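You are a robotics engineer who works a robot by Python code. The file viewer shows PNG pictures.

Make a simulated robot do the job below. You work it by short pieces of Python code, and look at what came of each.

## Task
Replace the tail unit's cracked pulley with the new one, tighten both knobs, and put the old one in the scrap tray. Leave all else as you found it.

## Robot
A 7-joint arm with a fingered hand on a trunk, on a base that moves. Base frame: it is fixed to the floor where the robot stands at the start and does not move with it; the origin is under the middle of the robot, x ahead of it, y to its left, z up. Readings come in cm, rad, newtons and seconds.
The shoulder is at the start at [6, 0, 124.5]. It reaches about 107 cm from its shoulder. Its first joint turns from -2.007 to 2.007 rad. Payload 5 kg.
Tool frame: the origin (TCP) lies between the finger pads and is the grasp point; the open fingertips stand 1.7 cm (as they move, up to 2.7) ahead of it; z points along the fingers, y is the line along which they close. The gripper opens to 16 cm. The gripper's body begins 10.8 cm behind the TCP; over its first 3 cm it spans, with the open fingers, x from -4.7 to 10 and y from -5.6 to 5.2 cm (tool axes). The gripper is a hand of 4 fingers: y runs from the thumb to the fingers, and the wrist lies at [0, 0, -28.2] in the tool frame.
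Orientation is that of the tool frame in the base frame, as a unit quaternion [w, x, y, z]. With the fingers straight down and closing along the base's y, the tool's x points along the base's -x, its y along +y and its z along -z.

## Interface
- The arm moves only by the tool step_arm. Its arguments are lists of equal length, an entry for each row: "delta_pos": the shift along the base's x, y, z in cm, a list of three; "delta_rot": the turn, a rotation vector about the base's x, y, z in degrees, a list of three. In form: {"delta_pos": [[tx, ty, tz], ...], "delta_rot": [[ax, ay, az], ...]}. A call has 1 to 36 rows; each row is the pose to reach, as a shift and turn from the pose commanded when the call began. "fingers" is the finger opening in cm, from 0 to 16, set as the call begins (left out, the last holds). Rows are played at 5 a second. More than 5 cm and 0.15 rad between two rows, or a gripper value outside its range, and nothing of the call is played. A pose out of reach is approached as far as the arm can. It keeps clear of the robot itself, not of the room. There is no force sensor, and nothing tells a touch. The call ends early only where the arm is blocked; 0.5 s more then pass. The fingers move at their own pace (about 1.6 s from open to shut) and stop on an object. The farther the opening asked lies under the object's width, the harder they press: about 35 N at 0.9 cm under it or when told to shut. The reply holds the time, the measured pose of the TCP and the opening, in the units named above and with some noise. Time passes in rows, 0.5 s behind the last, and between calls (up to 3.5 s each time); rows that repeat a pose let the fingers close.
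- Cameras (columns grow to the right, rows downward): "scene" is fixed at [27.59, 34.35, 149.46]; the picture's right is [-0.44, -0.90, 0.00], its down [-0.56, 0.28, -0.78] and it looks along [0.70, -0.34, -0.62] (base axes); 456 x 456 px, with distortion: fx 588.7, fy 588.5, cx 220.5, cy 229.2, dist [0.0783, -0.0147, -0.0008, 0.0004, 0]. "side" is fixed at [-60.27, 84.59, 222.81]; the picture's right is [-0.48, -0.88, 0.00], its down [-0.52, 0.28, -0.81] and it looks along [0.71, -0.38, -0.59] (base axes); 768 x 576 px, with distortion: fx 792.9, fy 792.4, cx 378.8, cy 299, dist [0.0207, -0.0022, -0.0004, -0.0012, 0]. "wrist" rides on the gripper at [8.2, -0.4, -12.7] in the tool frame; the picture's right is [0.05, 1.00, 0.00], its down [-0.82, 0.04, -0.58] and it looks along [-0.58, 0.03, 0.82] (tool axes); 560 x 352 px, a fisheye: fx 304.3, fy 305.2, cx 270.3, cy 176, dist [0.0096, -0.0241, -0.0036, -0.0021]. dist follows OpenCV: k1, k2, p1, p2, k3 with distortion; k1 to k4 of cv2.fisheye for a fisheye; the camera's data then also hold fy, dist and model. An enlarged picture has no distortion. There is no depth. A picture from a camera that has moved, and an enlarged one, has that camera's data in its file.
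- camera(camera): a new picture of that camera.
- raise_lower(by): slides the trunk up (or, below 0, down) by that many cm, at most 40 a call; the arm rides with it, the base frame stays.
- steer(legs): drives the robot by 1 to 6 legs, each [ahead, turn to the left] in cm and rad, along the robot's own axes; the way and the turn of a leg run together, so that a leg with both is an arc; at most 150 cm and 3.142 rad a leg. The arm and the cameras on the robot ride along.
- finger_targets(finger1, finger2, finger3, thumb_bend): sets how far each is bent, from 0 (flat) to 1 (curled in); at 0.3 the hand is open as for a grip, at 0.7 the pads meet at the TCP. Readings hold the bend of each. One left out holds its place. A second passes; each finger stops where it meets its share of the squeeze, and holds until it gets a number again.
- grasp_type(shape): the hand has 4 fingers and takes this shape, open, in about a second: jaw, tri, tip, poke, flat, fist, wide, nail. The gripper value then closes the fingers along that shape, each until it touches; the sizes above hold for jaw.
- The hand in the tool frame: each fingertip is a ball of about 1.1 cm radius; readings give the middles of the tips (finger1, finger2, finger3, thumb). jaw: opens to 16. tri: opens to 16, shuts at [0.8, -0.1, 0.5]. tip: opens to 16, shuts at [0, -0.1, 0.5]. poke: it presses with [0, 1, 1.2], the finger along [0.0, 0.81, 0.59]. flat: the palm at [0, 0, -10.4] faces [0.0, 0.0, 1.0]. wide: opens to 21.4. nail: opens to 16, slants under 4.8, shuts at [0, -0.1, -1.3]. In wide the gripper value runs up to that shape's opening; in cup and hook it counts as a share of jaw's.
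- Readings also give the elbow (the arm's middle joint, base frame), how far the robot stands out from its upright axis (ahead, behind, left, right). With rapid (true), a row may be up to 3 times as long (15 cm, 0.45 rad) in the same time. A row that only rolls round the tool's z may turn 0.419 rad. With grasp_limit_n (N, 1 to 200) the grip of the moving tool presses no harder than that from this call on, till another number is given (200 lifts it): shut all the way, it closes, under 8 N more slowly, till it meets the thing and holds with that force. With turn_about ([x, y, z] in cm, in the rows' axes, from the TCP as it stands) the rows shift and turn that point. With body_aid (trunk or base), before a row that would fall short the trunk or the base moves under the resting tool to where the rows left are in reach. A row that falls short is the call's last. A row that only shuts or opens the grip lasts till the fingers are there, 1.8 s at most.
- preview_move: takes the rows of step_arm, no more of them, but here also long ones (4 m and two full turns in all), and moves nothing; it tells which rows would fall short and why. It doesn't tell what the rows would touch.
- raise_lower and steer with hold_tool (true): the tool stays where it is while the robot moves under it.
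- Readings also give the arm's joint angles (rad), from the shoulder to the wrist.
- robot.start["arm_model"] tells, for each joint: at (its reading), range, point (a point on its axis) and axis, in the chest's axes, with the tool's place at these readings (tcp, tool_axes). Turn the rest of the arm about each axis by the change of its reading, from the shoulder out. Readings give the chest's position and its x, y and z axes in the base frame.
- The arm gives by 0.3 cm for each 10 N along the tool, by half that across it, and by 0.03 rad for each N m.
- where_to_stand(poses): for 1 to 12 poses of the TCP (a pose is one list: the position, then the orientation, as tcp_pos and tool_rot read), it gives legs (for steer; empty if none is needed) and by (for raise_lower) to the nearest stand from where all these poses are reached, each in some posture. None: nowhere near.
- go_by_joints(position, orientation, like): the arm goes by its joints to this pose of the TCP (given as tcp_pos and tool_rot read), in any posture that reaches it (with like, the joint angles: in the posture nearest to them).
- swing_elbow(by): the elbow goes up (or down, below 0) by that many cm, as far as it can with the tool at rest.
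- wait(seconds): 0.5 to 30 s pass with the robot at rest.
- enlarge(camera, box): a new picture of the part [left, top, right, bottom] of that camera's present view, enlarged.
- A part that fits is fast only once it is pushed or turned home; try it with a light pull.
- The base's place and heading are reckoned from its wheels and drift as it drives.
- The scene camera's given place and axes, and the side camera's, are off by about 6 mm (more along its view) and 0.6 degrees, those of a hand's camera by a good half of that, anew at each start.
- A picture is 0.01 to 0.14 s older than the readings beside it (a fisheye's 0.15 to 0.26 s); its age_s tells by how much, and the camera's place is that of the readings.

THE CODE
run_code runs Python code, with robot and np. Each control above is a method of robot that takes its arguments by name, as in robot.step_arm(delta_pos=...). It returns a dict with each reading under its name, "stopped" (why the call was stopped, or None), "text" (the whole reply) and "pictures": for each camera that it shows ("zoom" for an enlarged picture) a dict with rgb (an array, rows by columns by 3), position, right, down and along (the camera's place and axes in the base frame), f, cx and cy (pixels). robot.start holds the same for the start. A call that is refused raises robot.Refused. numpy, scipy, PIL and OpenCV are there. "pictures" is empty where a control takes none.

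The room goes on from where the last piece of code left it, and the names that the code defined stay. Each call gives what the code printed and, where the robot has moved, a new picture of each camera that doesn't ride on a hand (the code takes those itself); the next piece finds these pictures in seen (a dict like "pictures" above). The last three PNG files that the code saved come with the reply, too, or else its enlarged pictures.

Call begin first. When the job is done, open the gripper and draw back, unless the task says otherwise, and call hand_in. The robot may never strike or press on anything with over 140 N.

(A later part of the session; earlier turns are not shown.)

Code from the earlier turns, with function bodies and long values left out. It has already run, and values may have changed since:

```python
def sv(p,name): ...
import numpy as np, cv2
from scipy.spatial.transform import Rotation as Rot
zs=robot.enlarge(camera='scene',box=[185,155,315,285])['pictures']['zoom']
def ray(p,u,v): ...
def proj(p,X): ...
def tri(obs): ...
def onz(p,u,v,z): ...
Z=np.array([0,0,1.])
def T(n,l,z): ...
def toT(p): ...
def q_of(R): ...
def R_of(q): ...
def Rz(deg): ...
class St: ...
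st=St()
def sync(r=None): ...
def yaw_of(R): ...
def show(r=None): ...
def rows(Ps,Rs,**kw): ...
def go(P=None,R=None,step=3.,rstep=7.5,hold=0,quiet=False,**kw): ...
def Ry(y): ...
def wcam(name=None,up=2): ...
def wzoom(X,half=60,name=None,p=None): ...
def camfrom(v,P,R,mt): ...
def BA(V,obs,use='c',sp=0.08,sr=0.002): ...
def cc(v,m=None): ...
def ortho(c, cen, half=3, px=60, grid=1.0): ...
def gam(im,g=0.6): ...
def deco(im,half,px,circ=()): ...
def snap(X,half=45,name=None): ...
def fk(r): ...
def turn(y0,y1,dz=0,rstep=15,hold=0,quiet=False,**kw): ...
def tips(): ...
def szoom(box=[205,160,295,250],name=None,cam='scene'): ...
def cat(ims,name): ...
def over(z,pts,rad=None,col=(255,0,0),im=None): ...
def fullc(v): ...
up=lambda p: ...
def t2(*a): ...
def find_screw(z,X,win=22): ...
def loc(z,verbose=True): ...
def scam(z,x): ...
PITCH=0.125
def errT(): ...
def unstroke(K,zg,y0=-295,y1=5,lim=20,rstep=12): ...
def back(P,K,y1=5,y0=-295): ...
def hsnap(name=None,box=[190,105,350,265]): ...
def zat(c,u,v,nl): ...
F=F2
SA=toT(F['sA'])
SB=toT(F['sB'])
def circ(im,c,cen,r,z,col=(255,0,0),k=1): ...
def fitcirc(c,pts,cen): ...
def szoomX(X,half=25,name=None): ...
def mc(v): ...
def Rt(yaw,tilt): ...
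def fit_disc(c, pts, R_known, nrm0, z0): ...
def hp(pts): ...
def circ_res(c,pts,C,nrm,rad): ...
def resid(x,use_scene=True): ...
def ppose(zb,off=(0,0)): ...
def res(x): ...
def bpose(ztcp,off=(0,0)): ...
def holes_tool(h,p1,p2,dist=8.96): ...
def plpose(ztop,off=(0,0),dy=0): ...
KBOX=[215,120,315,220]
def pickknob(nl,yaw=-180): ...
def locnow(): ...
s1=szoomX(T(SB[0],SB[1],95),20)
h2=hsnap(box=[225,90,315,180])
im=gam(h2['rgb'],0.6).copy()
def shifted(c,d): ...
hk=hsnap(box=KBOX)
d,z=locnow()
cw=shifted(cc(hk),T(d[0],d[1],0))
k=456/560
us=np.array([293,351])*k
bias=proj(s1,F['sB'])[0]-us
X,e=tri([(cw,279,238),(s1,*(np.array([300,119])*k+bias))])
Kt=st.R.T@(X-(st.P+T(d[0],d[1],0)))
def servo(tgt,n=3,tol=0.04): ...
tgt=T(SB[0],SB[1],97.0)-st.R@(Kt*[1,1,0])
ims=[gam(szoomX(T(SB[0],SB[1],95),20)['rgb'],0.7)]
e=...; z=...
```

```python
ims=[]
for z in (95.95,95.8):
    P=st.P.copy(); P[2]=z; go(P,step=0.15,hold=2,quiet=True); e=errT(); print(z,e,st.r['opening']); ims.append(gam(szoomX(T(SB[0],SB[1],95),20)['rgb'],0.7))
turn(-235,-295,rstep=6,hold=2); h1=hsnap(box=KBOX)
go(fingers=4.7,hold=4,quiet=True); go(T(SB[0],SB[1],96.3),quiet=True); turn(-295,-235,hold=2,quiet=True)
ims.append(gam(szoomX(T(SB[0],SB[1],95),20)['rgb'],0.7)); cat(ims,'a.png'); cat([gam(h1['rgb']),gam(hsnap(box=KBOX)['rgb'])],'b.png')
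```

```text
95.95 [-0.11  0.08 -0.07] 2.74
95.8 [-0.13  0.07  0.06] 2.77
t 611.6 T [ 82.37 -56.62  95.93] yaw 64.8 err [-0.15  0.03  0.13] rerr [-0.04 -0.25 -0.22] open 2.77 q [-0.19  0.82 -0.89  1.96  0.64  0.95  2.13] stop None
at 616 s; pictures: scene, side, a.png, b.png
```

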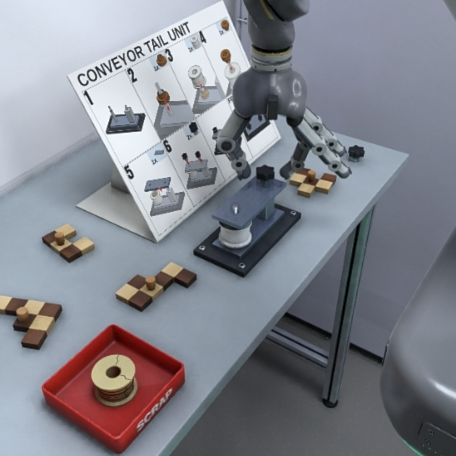

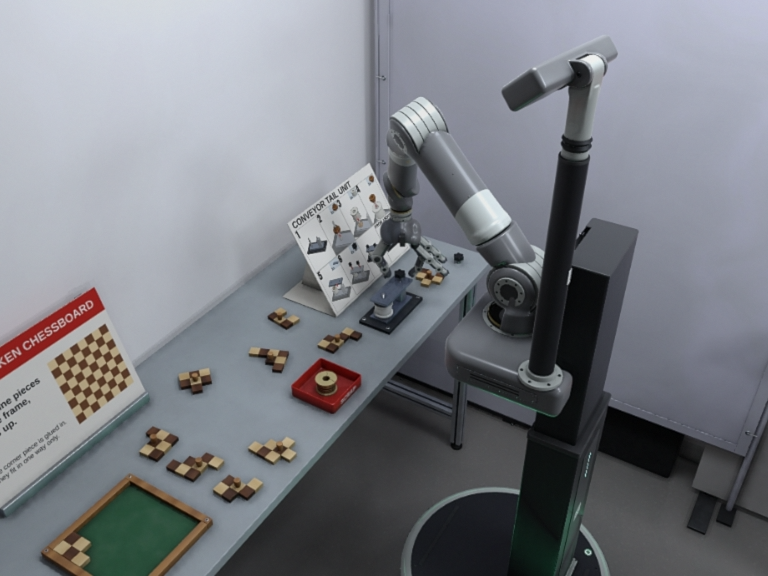

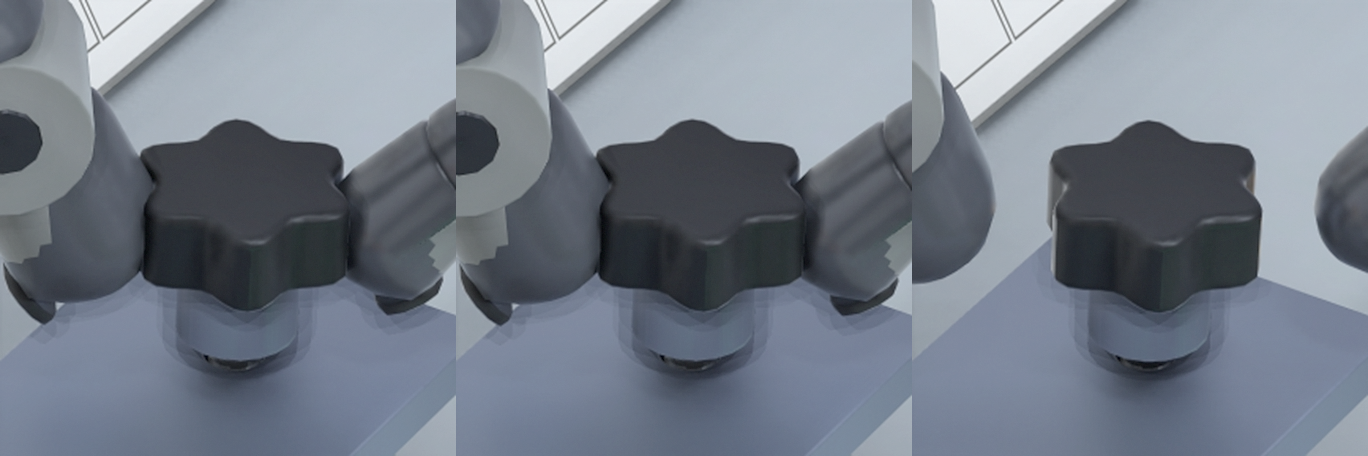

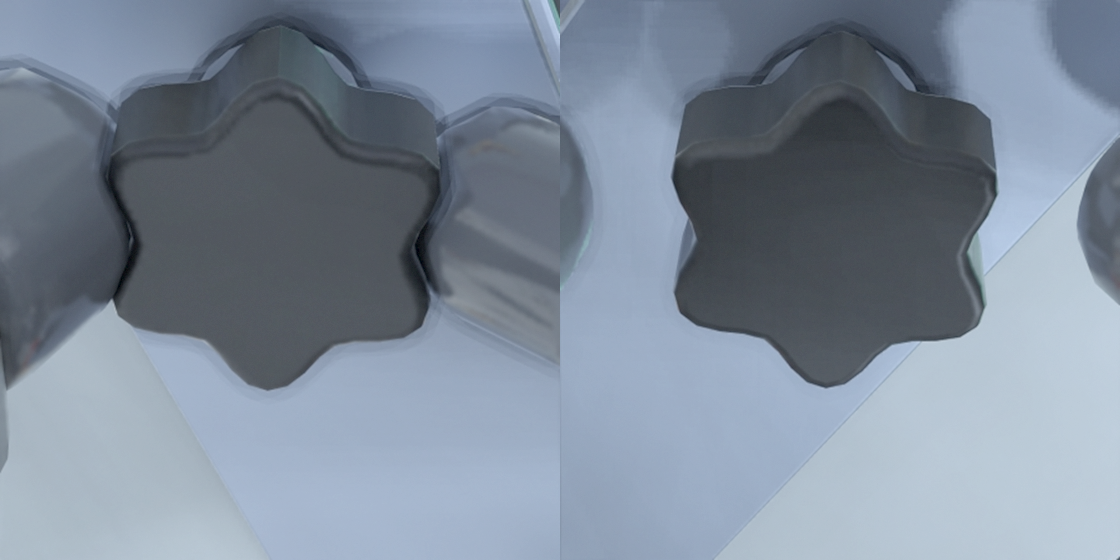

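```python
def lag(): return float(Rot.from_matrix(R_of(st.r['tool_rot'])@st.R.T).as_rotvec(degrees=True)[2])
def knob_angle(h):
    # direction of the lobe that points away from the camera, seen against the plate
    g=cv2.GaussianBlur(h['rgb'].astype('f4').mean(2),(0,0),1.5)
    core=np.median(g[200:280,230:330]); bg=np.median(g[430:500,150:400]); m=(g<(core+bg)/2)[:,170:390]
    ys=[(np.argmin(m[250:,i])+250) for i in range(m.shape[1])]; ys=np.array(ys,float)
    top=ys.max(); w=np.clip(ys-(top-25),0,None); return 170+(w*np.arange(len(ys))).sum()/w.sum(), top
def screw(K,zg,y0=5,y1=-295,seg=60,lim=20,press=0.08,rstep=10,maxlag=1.3):
    go(T(K[0],K[1],zg),quiet=True,step=0.5,hold=1)
    go(fingers=0,hold=4,quiet=True,grasp_limit_n=lim); go(st.P-Z*press,quiet=True,hold=1)
    hs=[hsnap(box=KBOX)]; log=[(y0,round(lag(),1),st.r['opening'],*np.round(knob_angle(hs[0])))]; y=y0; tight=False
    while y>y1+1e-6:
        yn=max(y1,y-seg); r=turn(y,yn,dz=-PITCH*(y-yn)/360,rstep=rstep,quiet=True,hold=2); y=yn
        h=hsnap(box=KBOX); hs.append(h); log.append((y,round(lag(),1),st.r['opening'],*np.round(knob_angle(h))))
        if r['stopped'] or lag()>maxlag or st.r['opening']>log[0][2]+0.3 or abs(log[-1][3]-log[0][3])>25: tight=True; break
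    print(' | '.join('%d: lag %.1f op %.2f lobe %d,%d'%l for l in log),'TIGHT?' if tight else '')
    return y,tight,hs
def release_look(K,y,zg,y0=5):
    go(fingers=4.7,hold=2,quiet=True); go(T(K[0],K[1],zg),quiet=True)
    if y!=-235: turn(y,-235,rstep=20,quiet=True,hold=1)
    s=gam(szoomX(T(K[0],K[1],95),20)['rgb'],0.7); turn(-235,y0,rstep=20,quiet=True,hold=1); return s
def small(hs,name,n=300): cat([cv2.resize(gam(h['rgb']),(n,n),interpolation=cv2.INTER_AREA) for h in hs],name)
turn(-235,5,rstep=20,quiet=True,hold=1)
y,tight,hs=screw(SB,96.3,press=0.12); small(hs,'a.png')
P=st.P.copy(); go(P+Z*0.55,step=0.2,hold=2,quiet=True); print('pull',errT()); go(P+Z*0.1,step=0.3,quiet=True)
sB=[ims[-1],release_look(SB,y,96.2)]; cat(sB,'b.png')
```

```text
5: lag -0.1 op 2.65 lobe 276,384 | -55: lag -0.4 op 2.65 lobe 276,383 | -115: lag -0.4 op 2.65 lobe 277,385 | -175: lag -0.2 op 2.64 lobe 279,384 | -235: lag 0.0 op 2.64 lobe 279,384 | -295: lag -0.2 op 2.64 lobe 280,385 
pull [-0.04  0.05 -0.48]
at 639 s; pictures: scene, side, a.png, b.png
```

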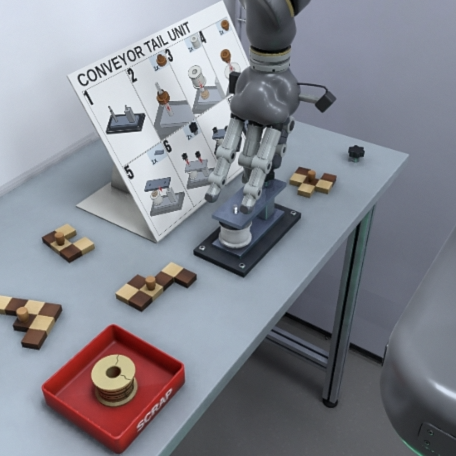

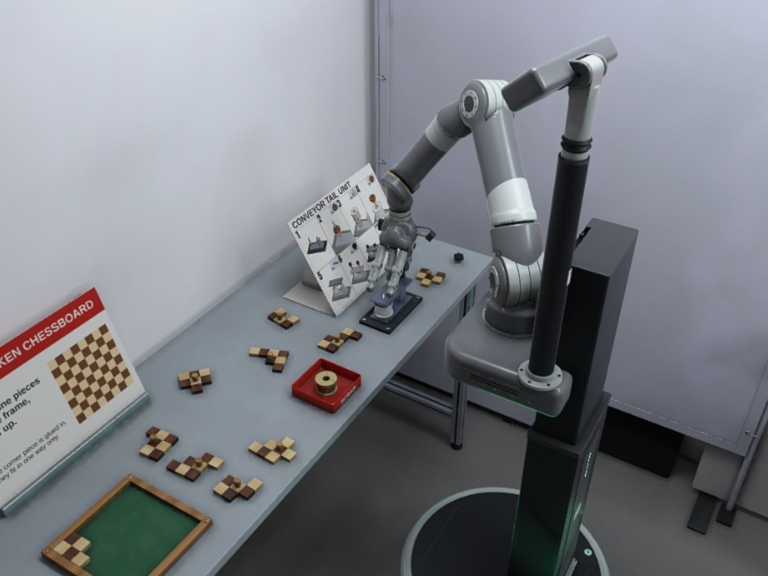

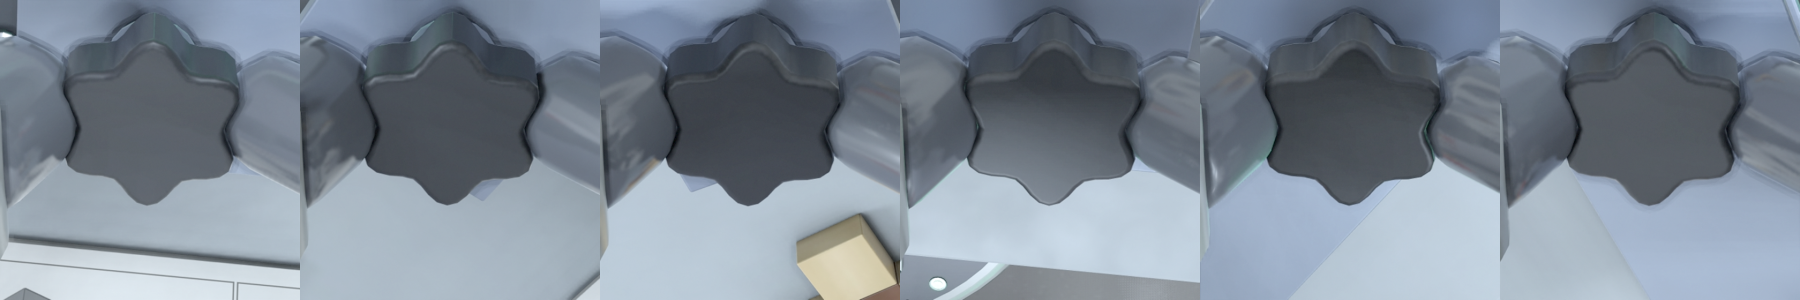

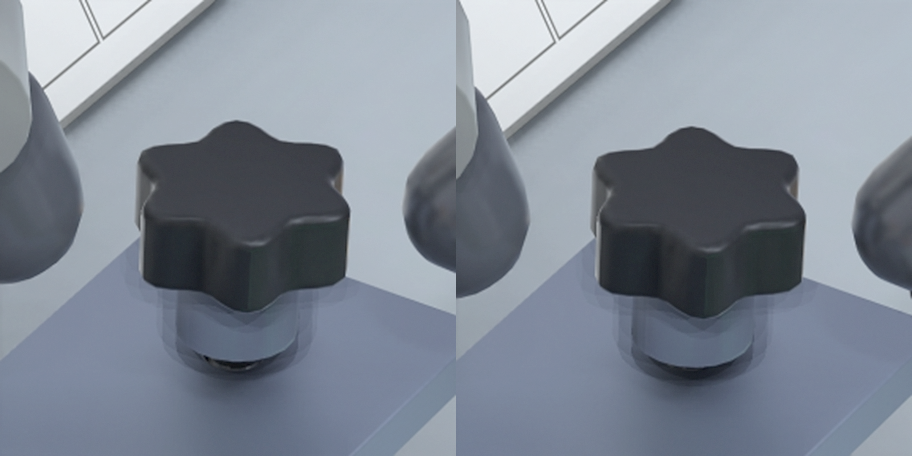

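```python
zg=96.2; totB=360
for i in range(4):
    y,tight,hs=screw(SB,zg,press=0.03); totB+=5-y
    if tight: break
    zg=max(95.85,zg-0.104); sB.append(release_look(SB,y,zg))
print(totB,y,zg); small(hs,'a.png'); cat(sB[-4:],'b.png')
```

```text
5: lag -0.3 op 2.62 lobe 276,371 | -55: lag -0.3 op 2.62 lobe 277,373 | -115: lag -0.5 op 2.62 lobe 276,373 | -175: lag 0.0 op 2.62 lobe 277,373 | -235: lag -0.4 op 2.60 lobe 279,373 | -295: lag -0.2 op 2.60 lobe 280,373 
5: lag -0.1 op 2.67 lobe 271,382 | -55: lag -0.3 op 2.66 lobe 274,382 | -115: lag -0.4 op 2.66 lobe 274,383 | -175: lag -0.3 op 2.66 lobe 274,383 | -235: lag -0.1 op 2.66 lobe 278,382 | -295: lag -0.4 op 2.66 lobe 277,382 
5: lag -0.2 op 2.63 lobe 276,372 | -55: lag -0.5 op 2.63 lobe 278,374 | -115: lag -0.4 op 2.64 lobe 278,375 | -175: lag -0.3 op 2.64 lobe 278,375 | -235: lag -0.3 op 2.64 lobe 279,374 | -295: lag -0.2 op 2.64 lobe 281,374 
5: lag 0.0 op 2.61 lobe 274,378 | -55: lag -0.4 op 2.55 lobe 270,376 | -115: lag -0.5 op 2.55 lobe 269,377 | -175: lag -0.6 op 2.43 lobe 273,376 | -235: lag -0.2 op 2.43 lobe 282,376 | -295: lag 0.8 op 2.45 lobe 291,376 
1560 -295 95.85
at 715 s; pictures: scene, side, a.png, b.png
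```

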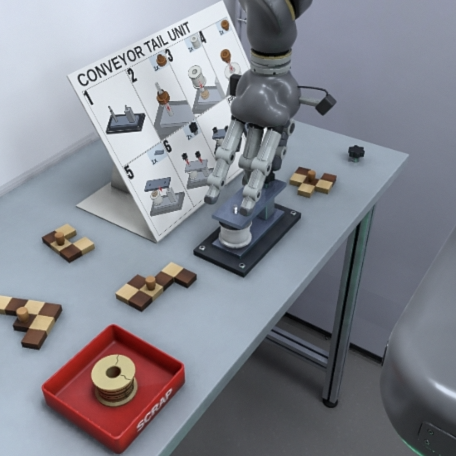

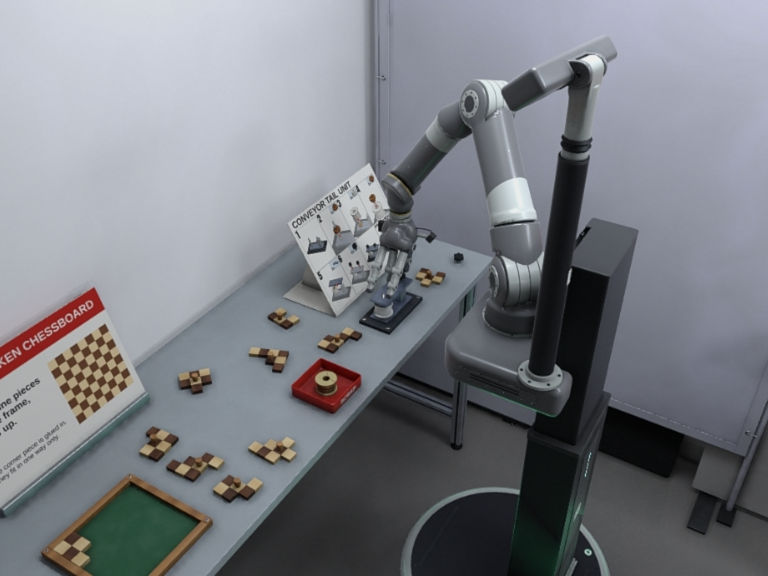

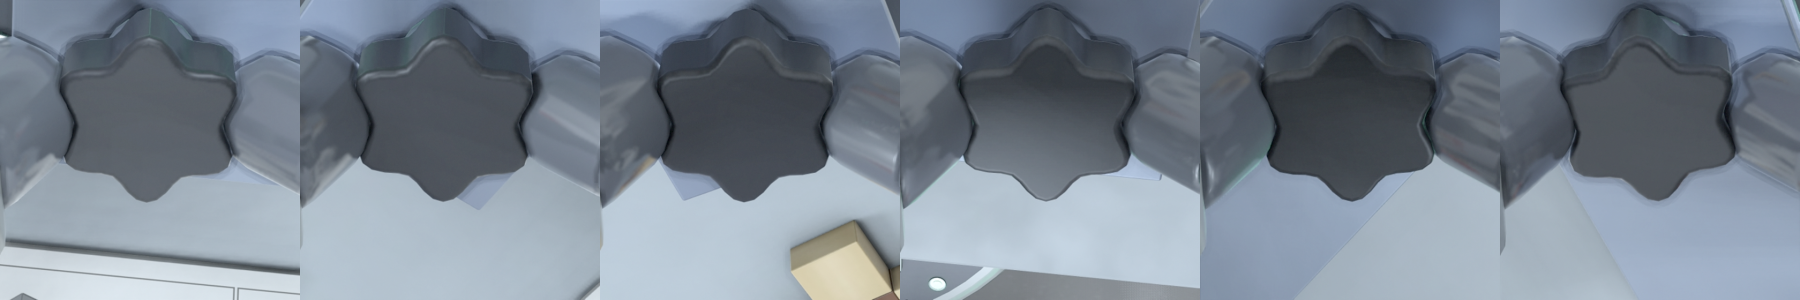

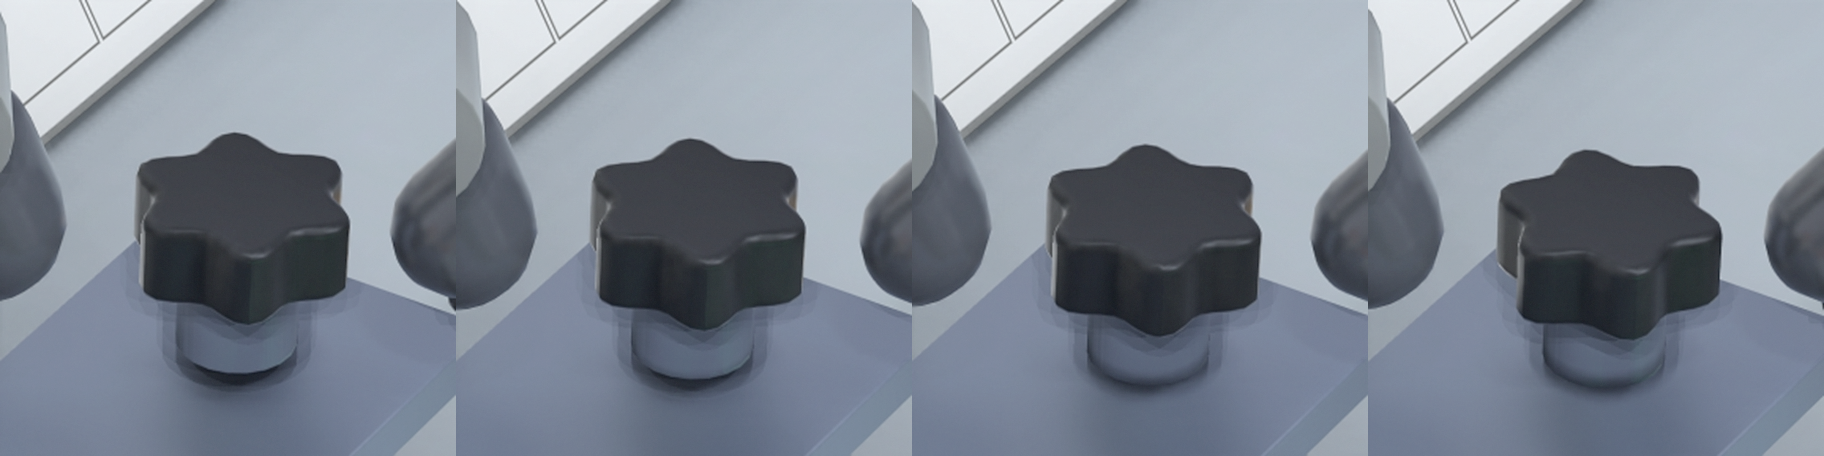

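```python
go(T(SB[0],SB[1],101),step=1.2,quiet=True); turn(5,-180,rstep=15,quiet=True); go(T(77.87,-85.05,101),quiet=True)
h0=pickknob((77.87,-85.02),-179)
im=gam(h0['rgb'],0.6).copy(); circ(im,cc(h0),toT(st.P),1.68,87.25); sv({'rgb':im},'a.png')
```

```text
at 726 s; pictures: scene, side, a.png
```

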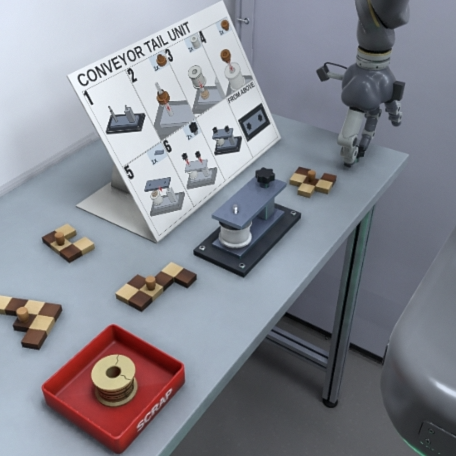

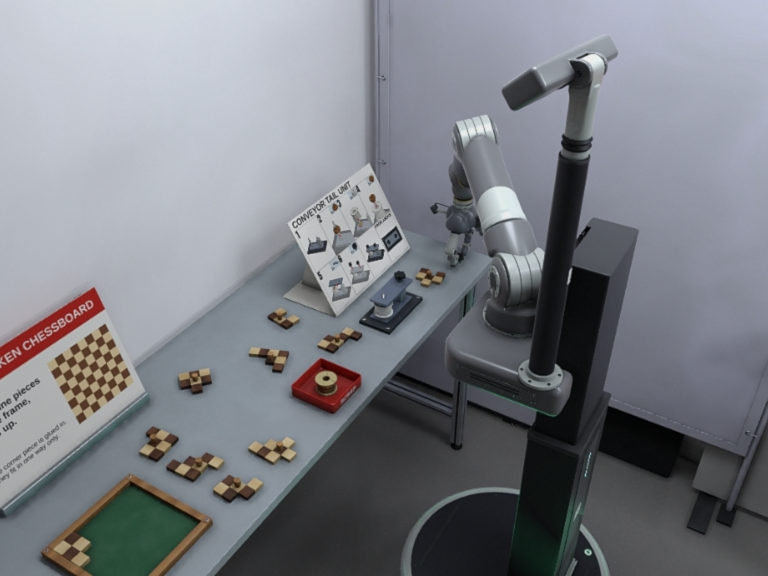

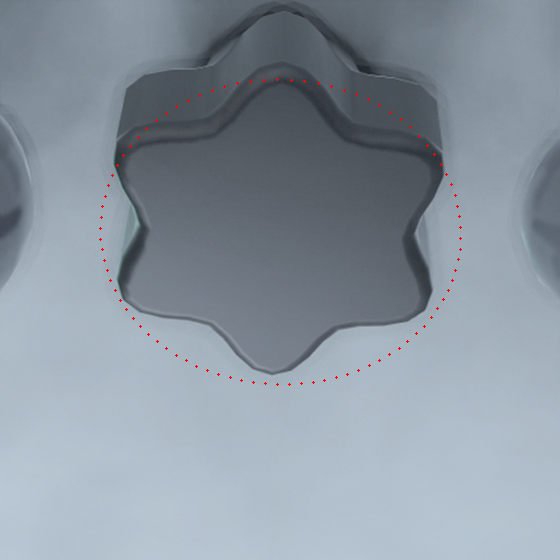

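```python
go(st.P+st.R[:,0]*0.2,hold=2,quiet=True)
go(fingers=0,hold=6,grasp_limit_n=20,quiet=True); tips(); h1=hsnap(box=KBOX)
go(st.P+Z*2,step=0.4,hold=1,quiet=True); go(T(78,-85,101),quiet=True); go(T(SA[0],SA[1],101),Ry(-235),quiet=True,rstep=6)
go(T(SA[0],SA[1],97.8),step=1,hold=3); hk=hsnap(box=KBOX); s1=szoomX(T(SA[0],SA[1],95.3),20); d,z=locnow(); print(d)
cat([gam(h1['rgb'],0.6),gam(hk['rgb'],0.6),cv2.resize(gam(s1['rgb'],0.7),(560,560),interpolation=cv2.INTER_CUBIC)],'a.png'); sv(z,'b.png')
```

```text
tips [-0.05, 2.22, 0.5] [0.08, -2.56, 0.26] open 2.82
t 737.1 T [ 82.4  -47.6   97.59] yaw 125.0 err [-0.14  0.08 -0.21] rerr [0.16 0.01 0.04] open 2.82 q [-0.09  0.56 -0.51  2.07  0.27  0.73  1.62] stop None
[ 0.02 -0.03]
at 737 s; pictures: scene, side, a.png, b.png
```

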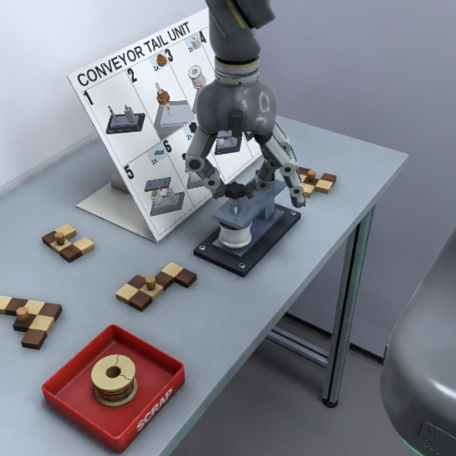

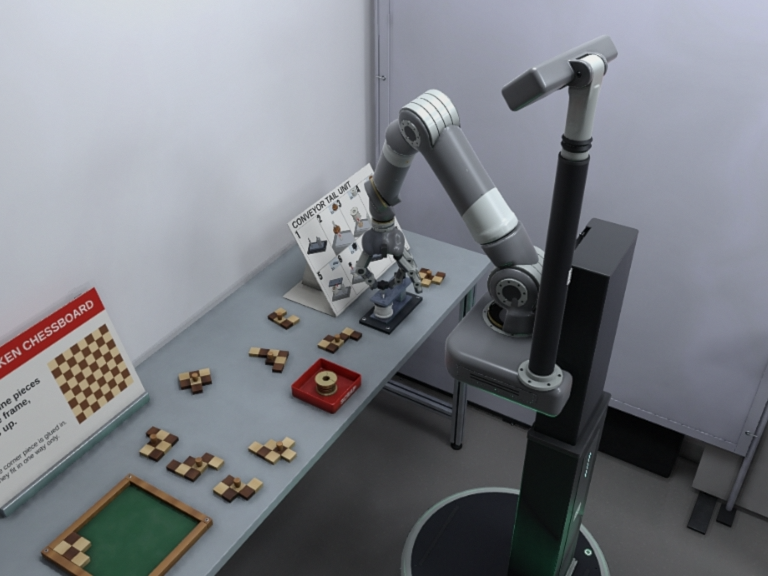

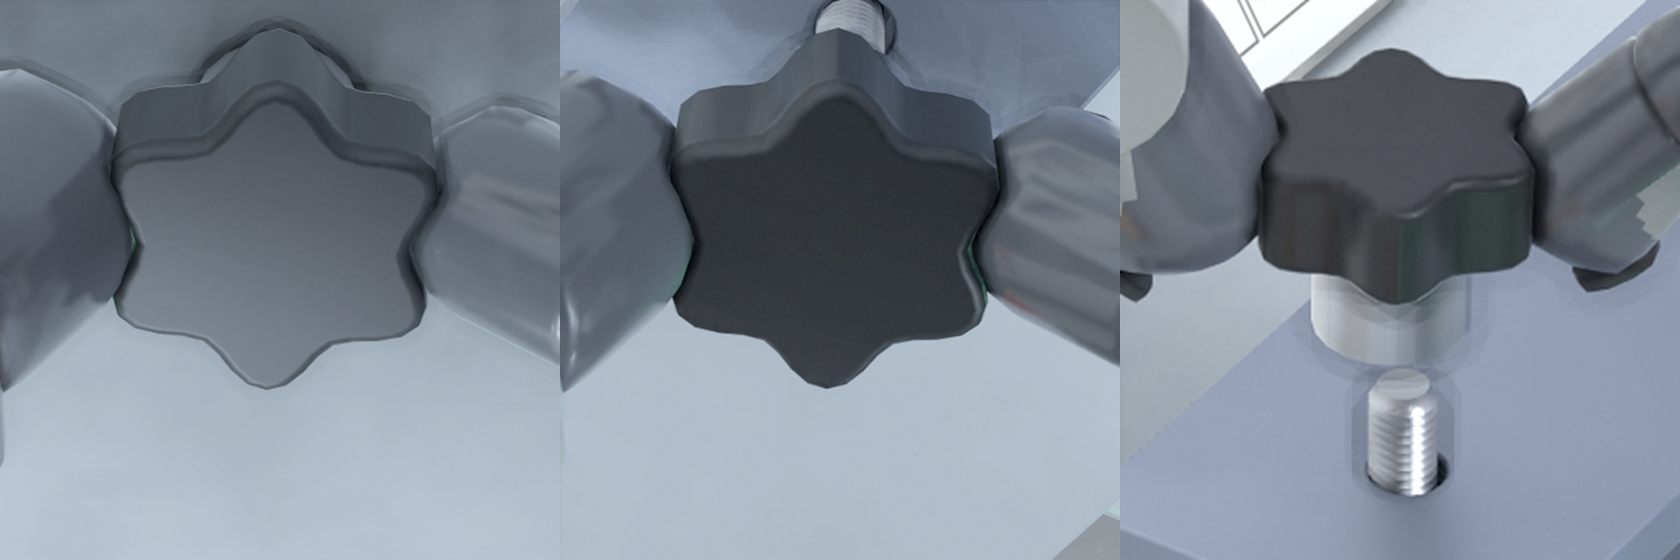

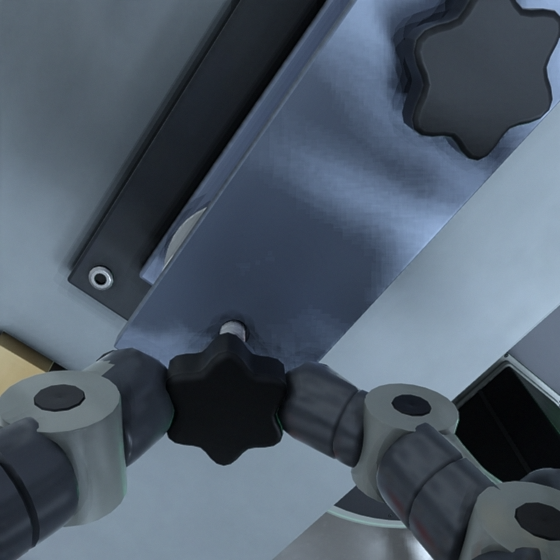

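```python
cw=shifted(cc(hk),T(d[0],d[1],0)); bias=proj(s1,F['sA'])[0]-np.array([283,384])*k
X,e=tri([(cw,273,241),(s1,*(np.array([278,130])*k+bias))]); Kt=st.R.T@(X-(st.P+T(d[0],d[1],0))); print(bias,toT(X),e,Kt)
Kt[1]-=0.02
tgt=T(SA[0],SA[1],97.0)-st.R@(Kt*[1,1,0])
go(tgt-T(d[0],d[1],0),step=0.2,hold=3,quiet=True); servo(tgt,n=3,tol=0.05)
ims=[gam(szoomX(T(SA[0],SA[1],95),20)['rgb'],0.7)]
for z in (96.7,96.4,96.15):
    P=st.P.copy(); P[2]=z; go(P,step=0.15,hold=2,quiet=True); e=errT(); print(z,e,st.r['opening']); ims.append(gam(szoomX(T(SA[0],SA[1],95),20)['rgb'],0.7))
    if e[2]>0.2: break
cat(ims,'a.png'); cat([gam(hk['rgb']),gam(hsnap(box=KBOX)['rgb'])],'b.png')
```

```text
[ 4.56 -9.43] [ 82.64 -47.67  97.48] [0.02, 0.02] [ 0.01 -0.09  0.32]
   off [ 0.   -0.03] err [-0.02  0.  ]
96.7 [-0.08  0.04  0.04] 2.87
96.4 [0.03 0.03 0.35] 2.88
at 741 s; pictures: scene, side, a.png, b.png
```

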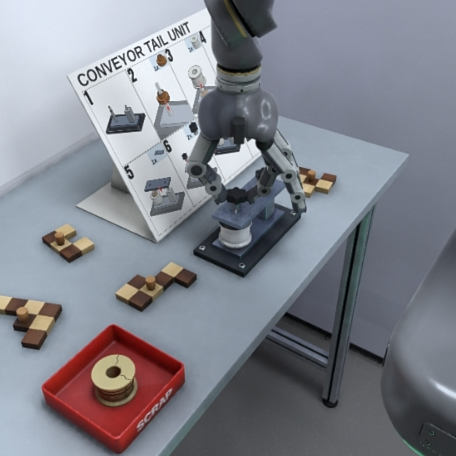

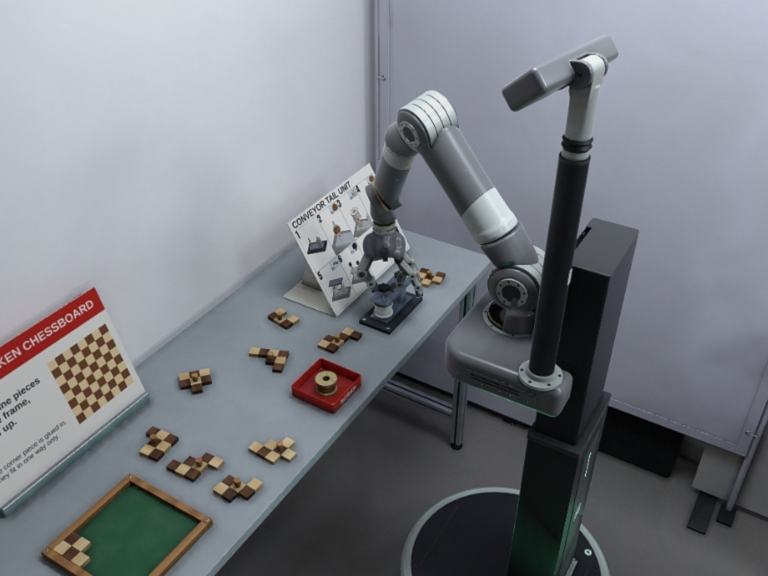

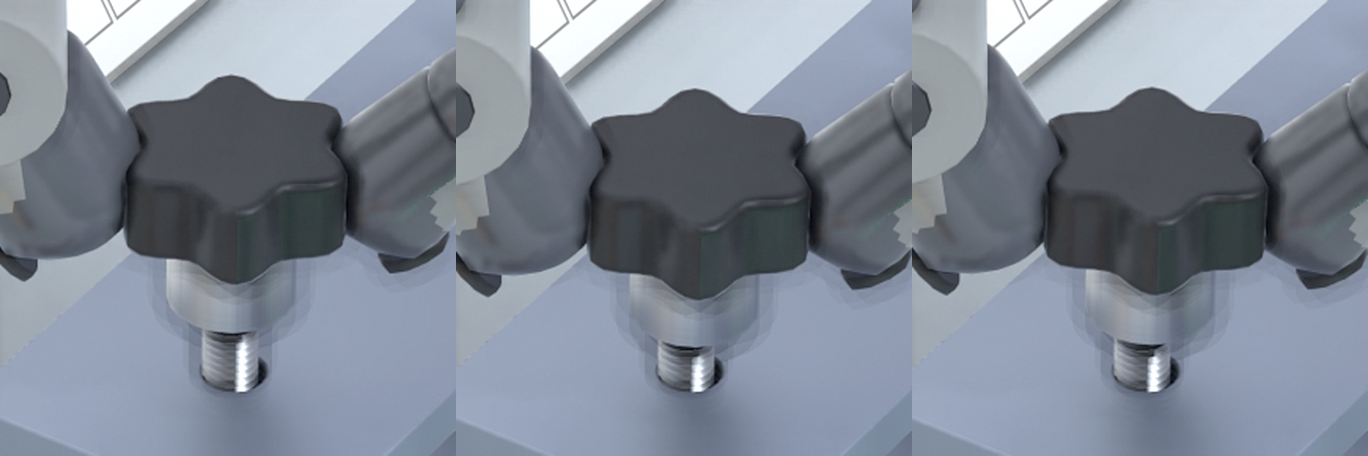

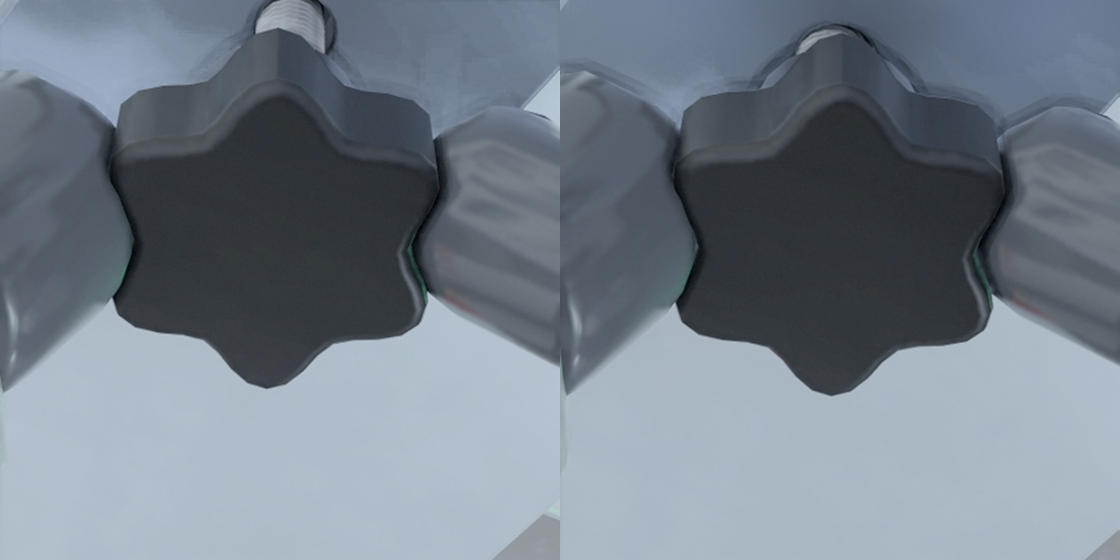

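```python
P=st.P.copy(); P[2]=96.85; go(P,step=0.2,hold=2,quiet=True)
go(P-st.R[:,1]*0.11,hold=3,quiet=True); d,z=locnow(); print(d,'err in tool',st.R.T@(st.P+T(d[0],d[1],0)-tgt))
ims=[gam(szoomX(T(SA[0],SA[1],95),20)['rgb'],0.7)]
for z in (96.6,96.4,96.2):
    P=st.P.copy(); P[2]=z; go(P,step=0.1,hold=2,quiet=True); e=errT(); d,_=locnow(); print(z,e,st.r['opening'],st.R.T@(st.P+T(d[0],d[1],0)-tgt)); ims.append(gam(szoomX(T(SA[0],SA[1],95),20)['rgb'],0.7))
    if e[2]>0.2: break
cat(ims,'a.png'); cat([gam(hk['rgb']),gam(hsnap(box=KBOX)['rgb'])],'b.png')
```

```text
[-0.03 -0.09] err in tool [ 0.02 -0.03  0.15]
96.6 [-0.06  0.04 -0.05] 2.86 [-0.03 -0.06  0.4 ]
96.4 [-0.05  0.05 -0.  ] 2.86 [-0.07 -0.05  0.6 ]
96.2 [-0.07 -0.01  0.09] 2.86 [-0.03 -0.04  0.8 ]
at 746 s; pictures: scene, side, a.png, b.png
```

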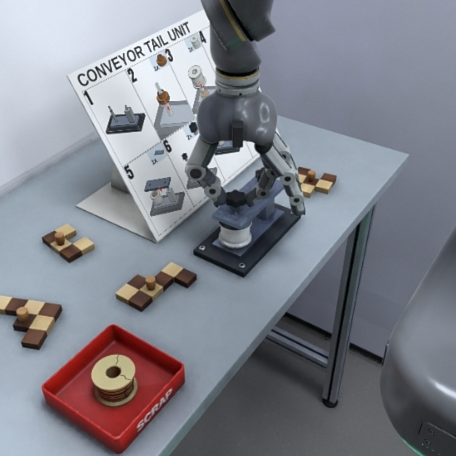

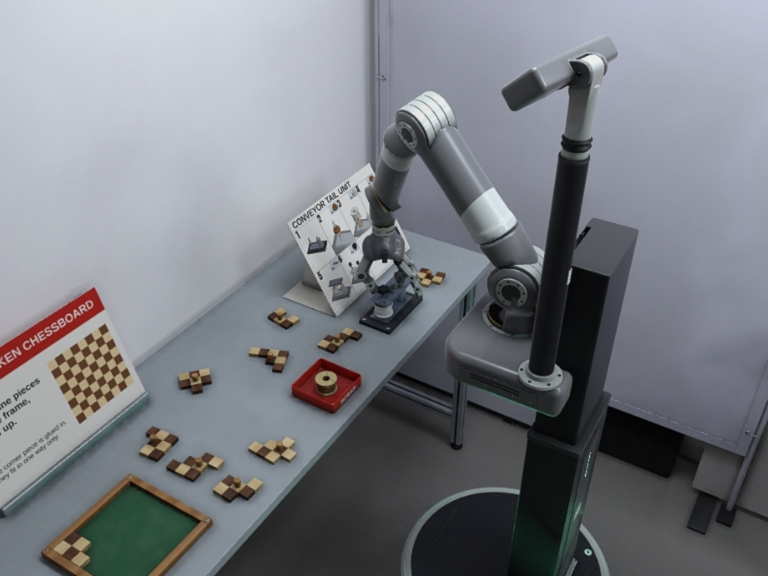

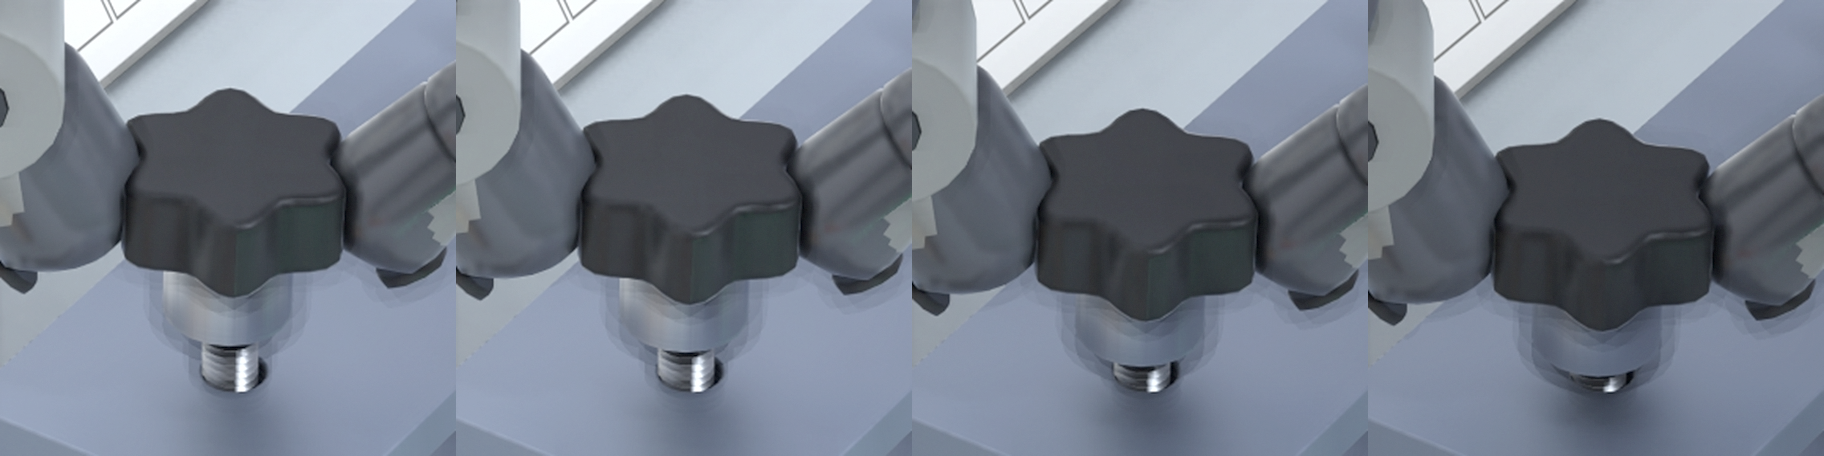

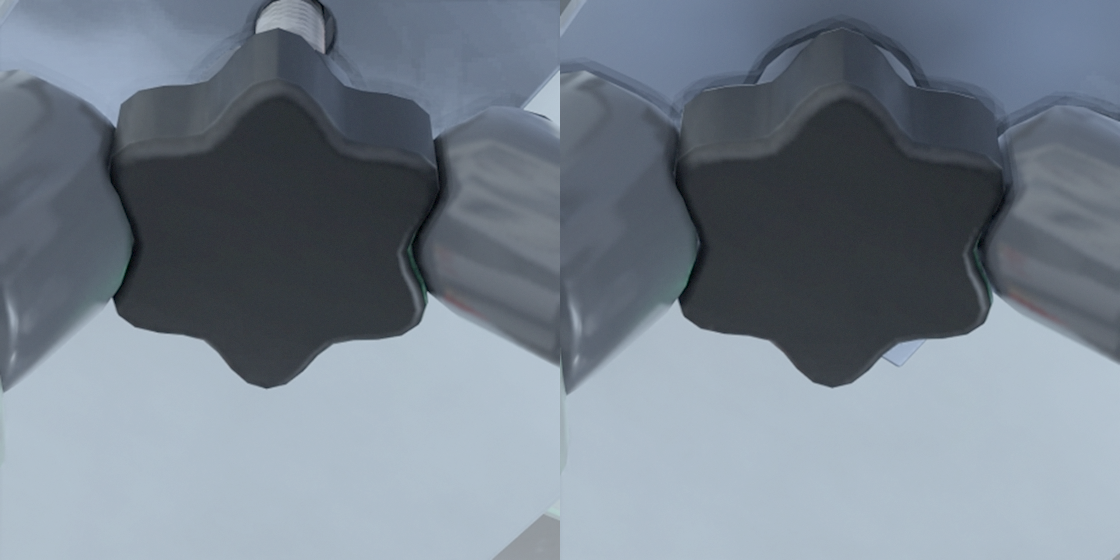

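```python
ims=[]
for z in (96.0,95.85):
    P=st.P.copy(); P[2]=z; go(P,step=0.1,hold=2,quiet=True); e=errT(); print(z,e,st.r['opening']); ims.append(gam(szoomX(T(SA[0],SA[1],95),20)['rgb'],0.7))
turn(-235,-295,rstep=6,hold=2)
sA=[release_look(SA,-295,96.3)]
y,tight,hs=screw(SA,96.3,press=0.12); small(hs,'a.png')
P=st.P.copy(); go(P+Z*0.55,step=0.2,hold=2,quiet=True); print('pull',errT()); go(P+Z*0.1,step=0.3,quiet=True)
sA.append(release_look(SA,y,96.2)); cat(ims+sA,'b.png')
```

```text
96.0 [ 0.   -0.02 -0.05] 2.85
95.85 [ 0.01 -0.03  0.07] 2.85
t 749.8 T [ 82.32 -47.57  95.83] yaw 64.9 err [-0.19  0.06 -0.02] rerr [-0.11 -0.03 -0.13] open 2.85 q [-0.29  0.68 -0.75  2.07  0.54  0.79  2.43] stop None
STOPPED t: 765.8
tcp_pos: [97.86, 0.27, 96.94]
tool_rot: [0.0, 0.999, 0.02, 0.032]
opening: 0.84
shape: tip
bend: [0.28, 0.72, 0.27, 0.68]
fingertips: [[2.97, 9.3, 0.46], [0.05, 0.55, 0.27], [-2.92, 9.52, 0.54], [0.03, -1.24, 0.08]]
joint angles: [0.024, 0.564, -0.372, 2.03, 0.197, 0.632, 1.267]
elbow: [70.8, 1.37, 155.04]
joints allow a turn about the tool's z of: [2.967, -5.236]
trunk travel left (down, up): [-85.3, 13.7]
robot x, y, heading: [43.89, -11.95, 0.538]
stands out: [61.8, 30.2, 34.5, 34.5]
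chest position: [43.79, -12.28, 124.41]
chest axes: [[0.858, 0.5136, 0.0018], [-0.5136, 0.858, -0.0006], [-0.0018, -0.0004, 1.0]]
stopped in row 6: the arm was blocked; the commanded pose is now the measured one
5: lag -0.3 op 2.55 lobe 274,385 | -55: lag -0.1 op 2.57 lobe 274,385 | -115: lag -0.2 op 2.58 lobe 273,386 | -175: lag -0.4 op 2.59 lobe 269,386 | -235: lag 0.0 op 0.84 lobe 266,411 TIGHT?
pull [ 0.71 -0.01  0.09]
at 774 s; pictures: scene, side, a.png, b.png
```

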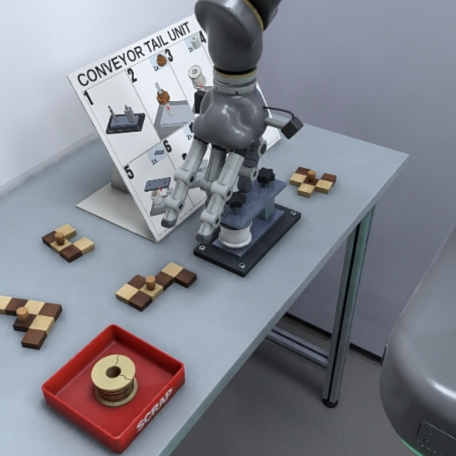

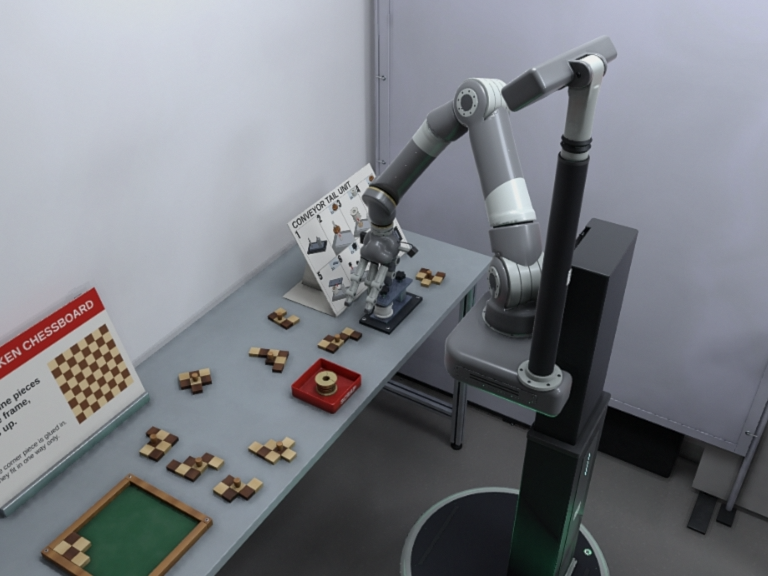

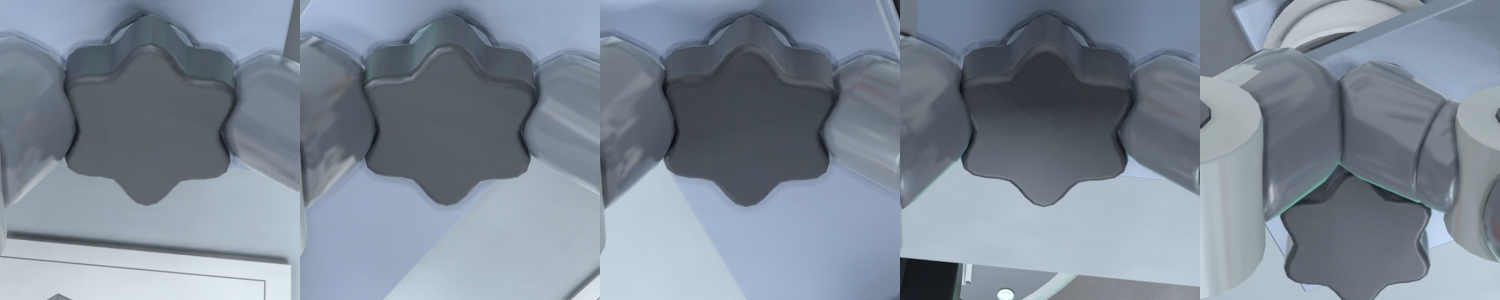

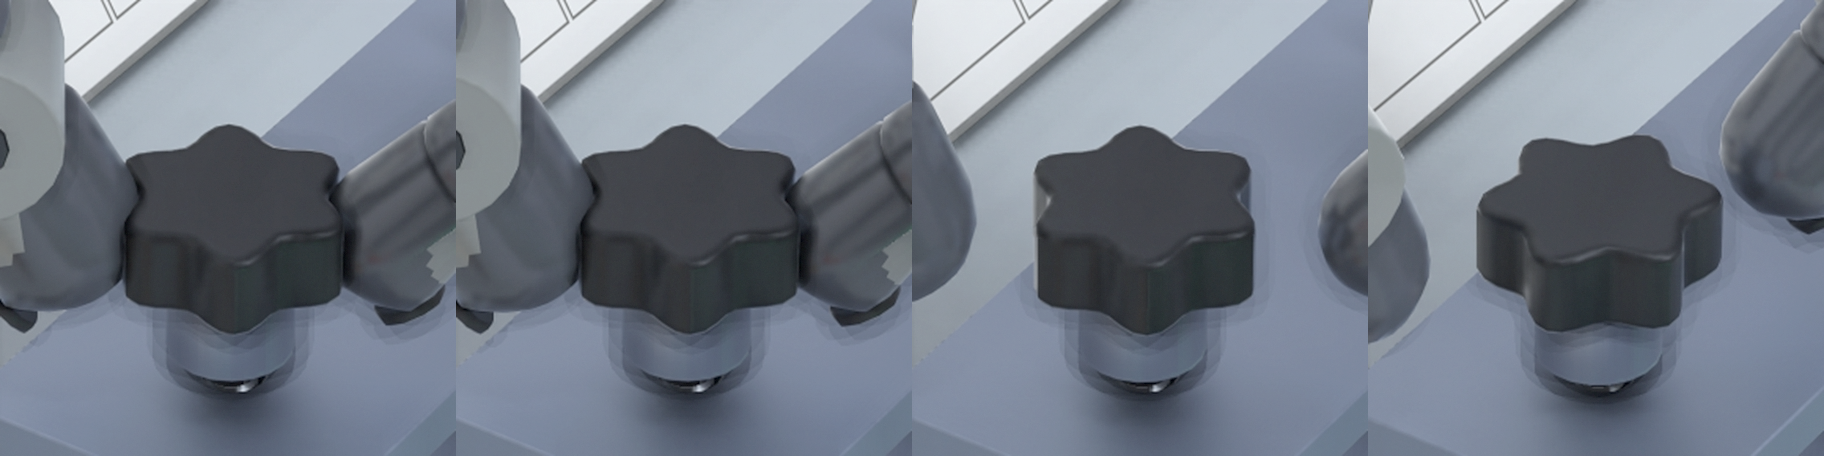

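```python
print(st.r['text'])
go(T(SA[0],SA[1],101),step=1,hold=2)
y=5
for y1 in (5,-90,-180,-270):
    if y1!=y: turn(y,y1,rstep=15,hold=3)
    y=y1
    z=snap(T(82.5,-50,86),105); print(loc(z))
    if y1==-180: zk=z
s_=szoom([185,155,315,285]); cat([zs,s_],'a.png'); sv(zk,'b.png')
```

```text
t: 774.4
tcp_pos: [95.81, 0.07, 96.11]
tool_rot: [0.004, -0.28, 0.96, 0.002]
opening: 4.63
shape: tip
bend: [0.01, 0.58, 0.02, 0.58]
fingertips: [[2.99, 12.49, -1.44], [-0.03, 3.43, 0.52], [-3.0, 12.45, -1.52], [0.01, -3.61, 0.45]]
joint angles: [0.782, 0.593, 0.51, 2.058, -0.674, 0.7, -1.71]
elbow: [73.58, -13.2, 154.69]
joints allow a turn about the tool's z of: [6.283, -1.571]
trunk travel left (down, up): [-85.3, 13.7]
robot x, y, heading: [44.14, -12.22, 0.539]
stands out: [55.9, 30.2, 34.5, 34.5]
chest position: [44.33, -12.09, 124.47]
chest axes: [[0.858, 0.5137, 0.0], [-0.5137, 0.858, 0.0001], [0.0, -0.0001, 1.0]]
t 775.9 T [ 83.06 -47.68 100.85] yaw 2.0 err [ 0.52 -0.   -0.15] rerr [ 0.12 -0.5  -2.95] open 4.63 q [ 0.83  0.5   0.57  2.05 -0.62  0.81 -1.8 ] stop None
    NR [129.69 187.86] tool is off by [0.15 0.24]
    FR [157.29 315.06] tool is off by [-0.3  -0.33]
[-0.07 -0.05]
t 778.0 T [ 83.16 -47.64 100.86] yaw -92.8 err [ 0.62  0.03 -0.14] rerr [-0.35 -0.07 -2.77] open 4.63 q [ 0.5   0.45  0.19  2.04 -0.34  0.77 -0.35] stop None
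    NR [239.19 420.  ] tool is off by [ 0.27 -0.  ]
    FR [328.78 419.41] tool is off by [ 0.18 -0.37]
[ 0.22 -0.19]
t 779.9 T [ 82.99 -47.79 101.03] yaw -182.8 err [ 0.46 -0.11  0.03] rerr [-0.04  0.72 -2.82] open 4.63 q [ 0.2   0.45 -0.16  2.03 -0.1   0.79  1.  ] stop None
    NR [400.28 338.83] tool is off by [0.03 0.72]
    FR [419.63 223.59] tool is off by [-0.22 -0.39]
[-0.09  0.16]
t 781.8 T [ 83.03 -47.66 101.1 ] yaw 87.2 err [0.5  0.01 0.1 ] rerr [ 0.71  0.15 -2.83] open 4.63 q [-0.1   0.5  -0.53  2.04  0.18  0.83  2.31] stop None
    NR [351.44  13.31] tool is off by [-0.08  0.32]
[-0.08  0.32]
at 782 s; pictures: scene, side, a.png, b.png
```

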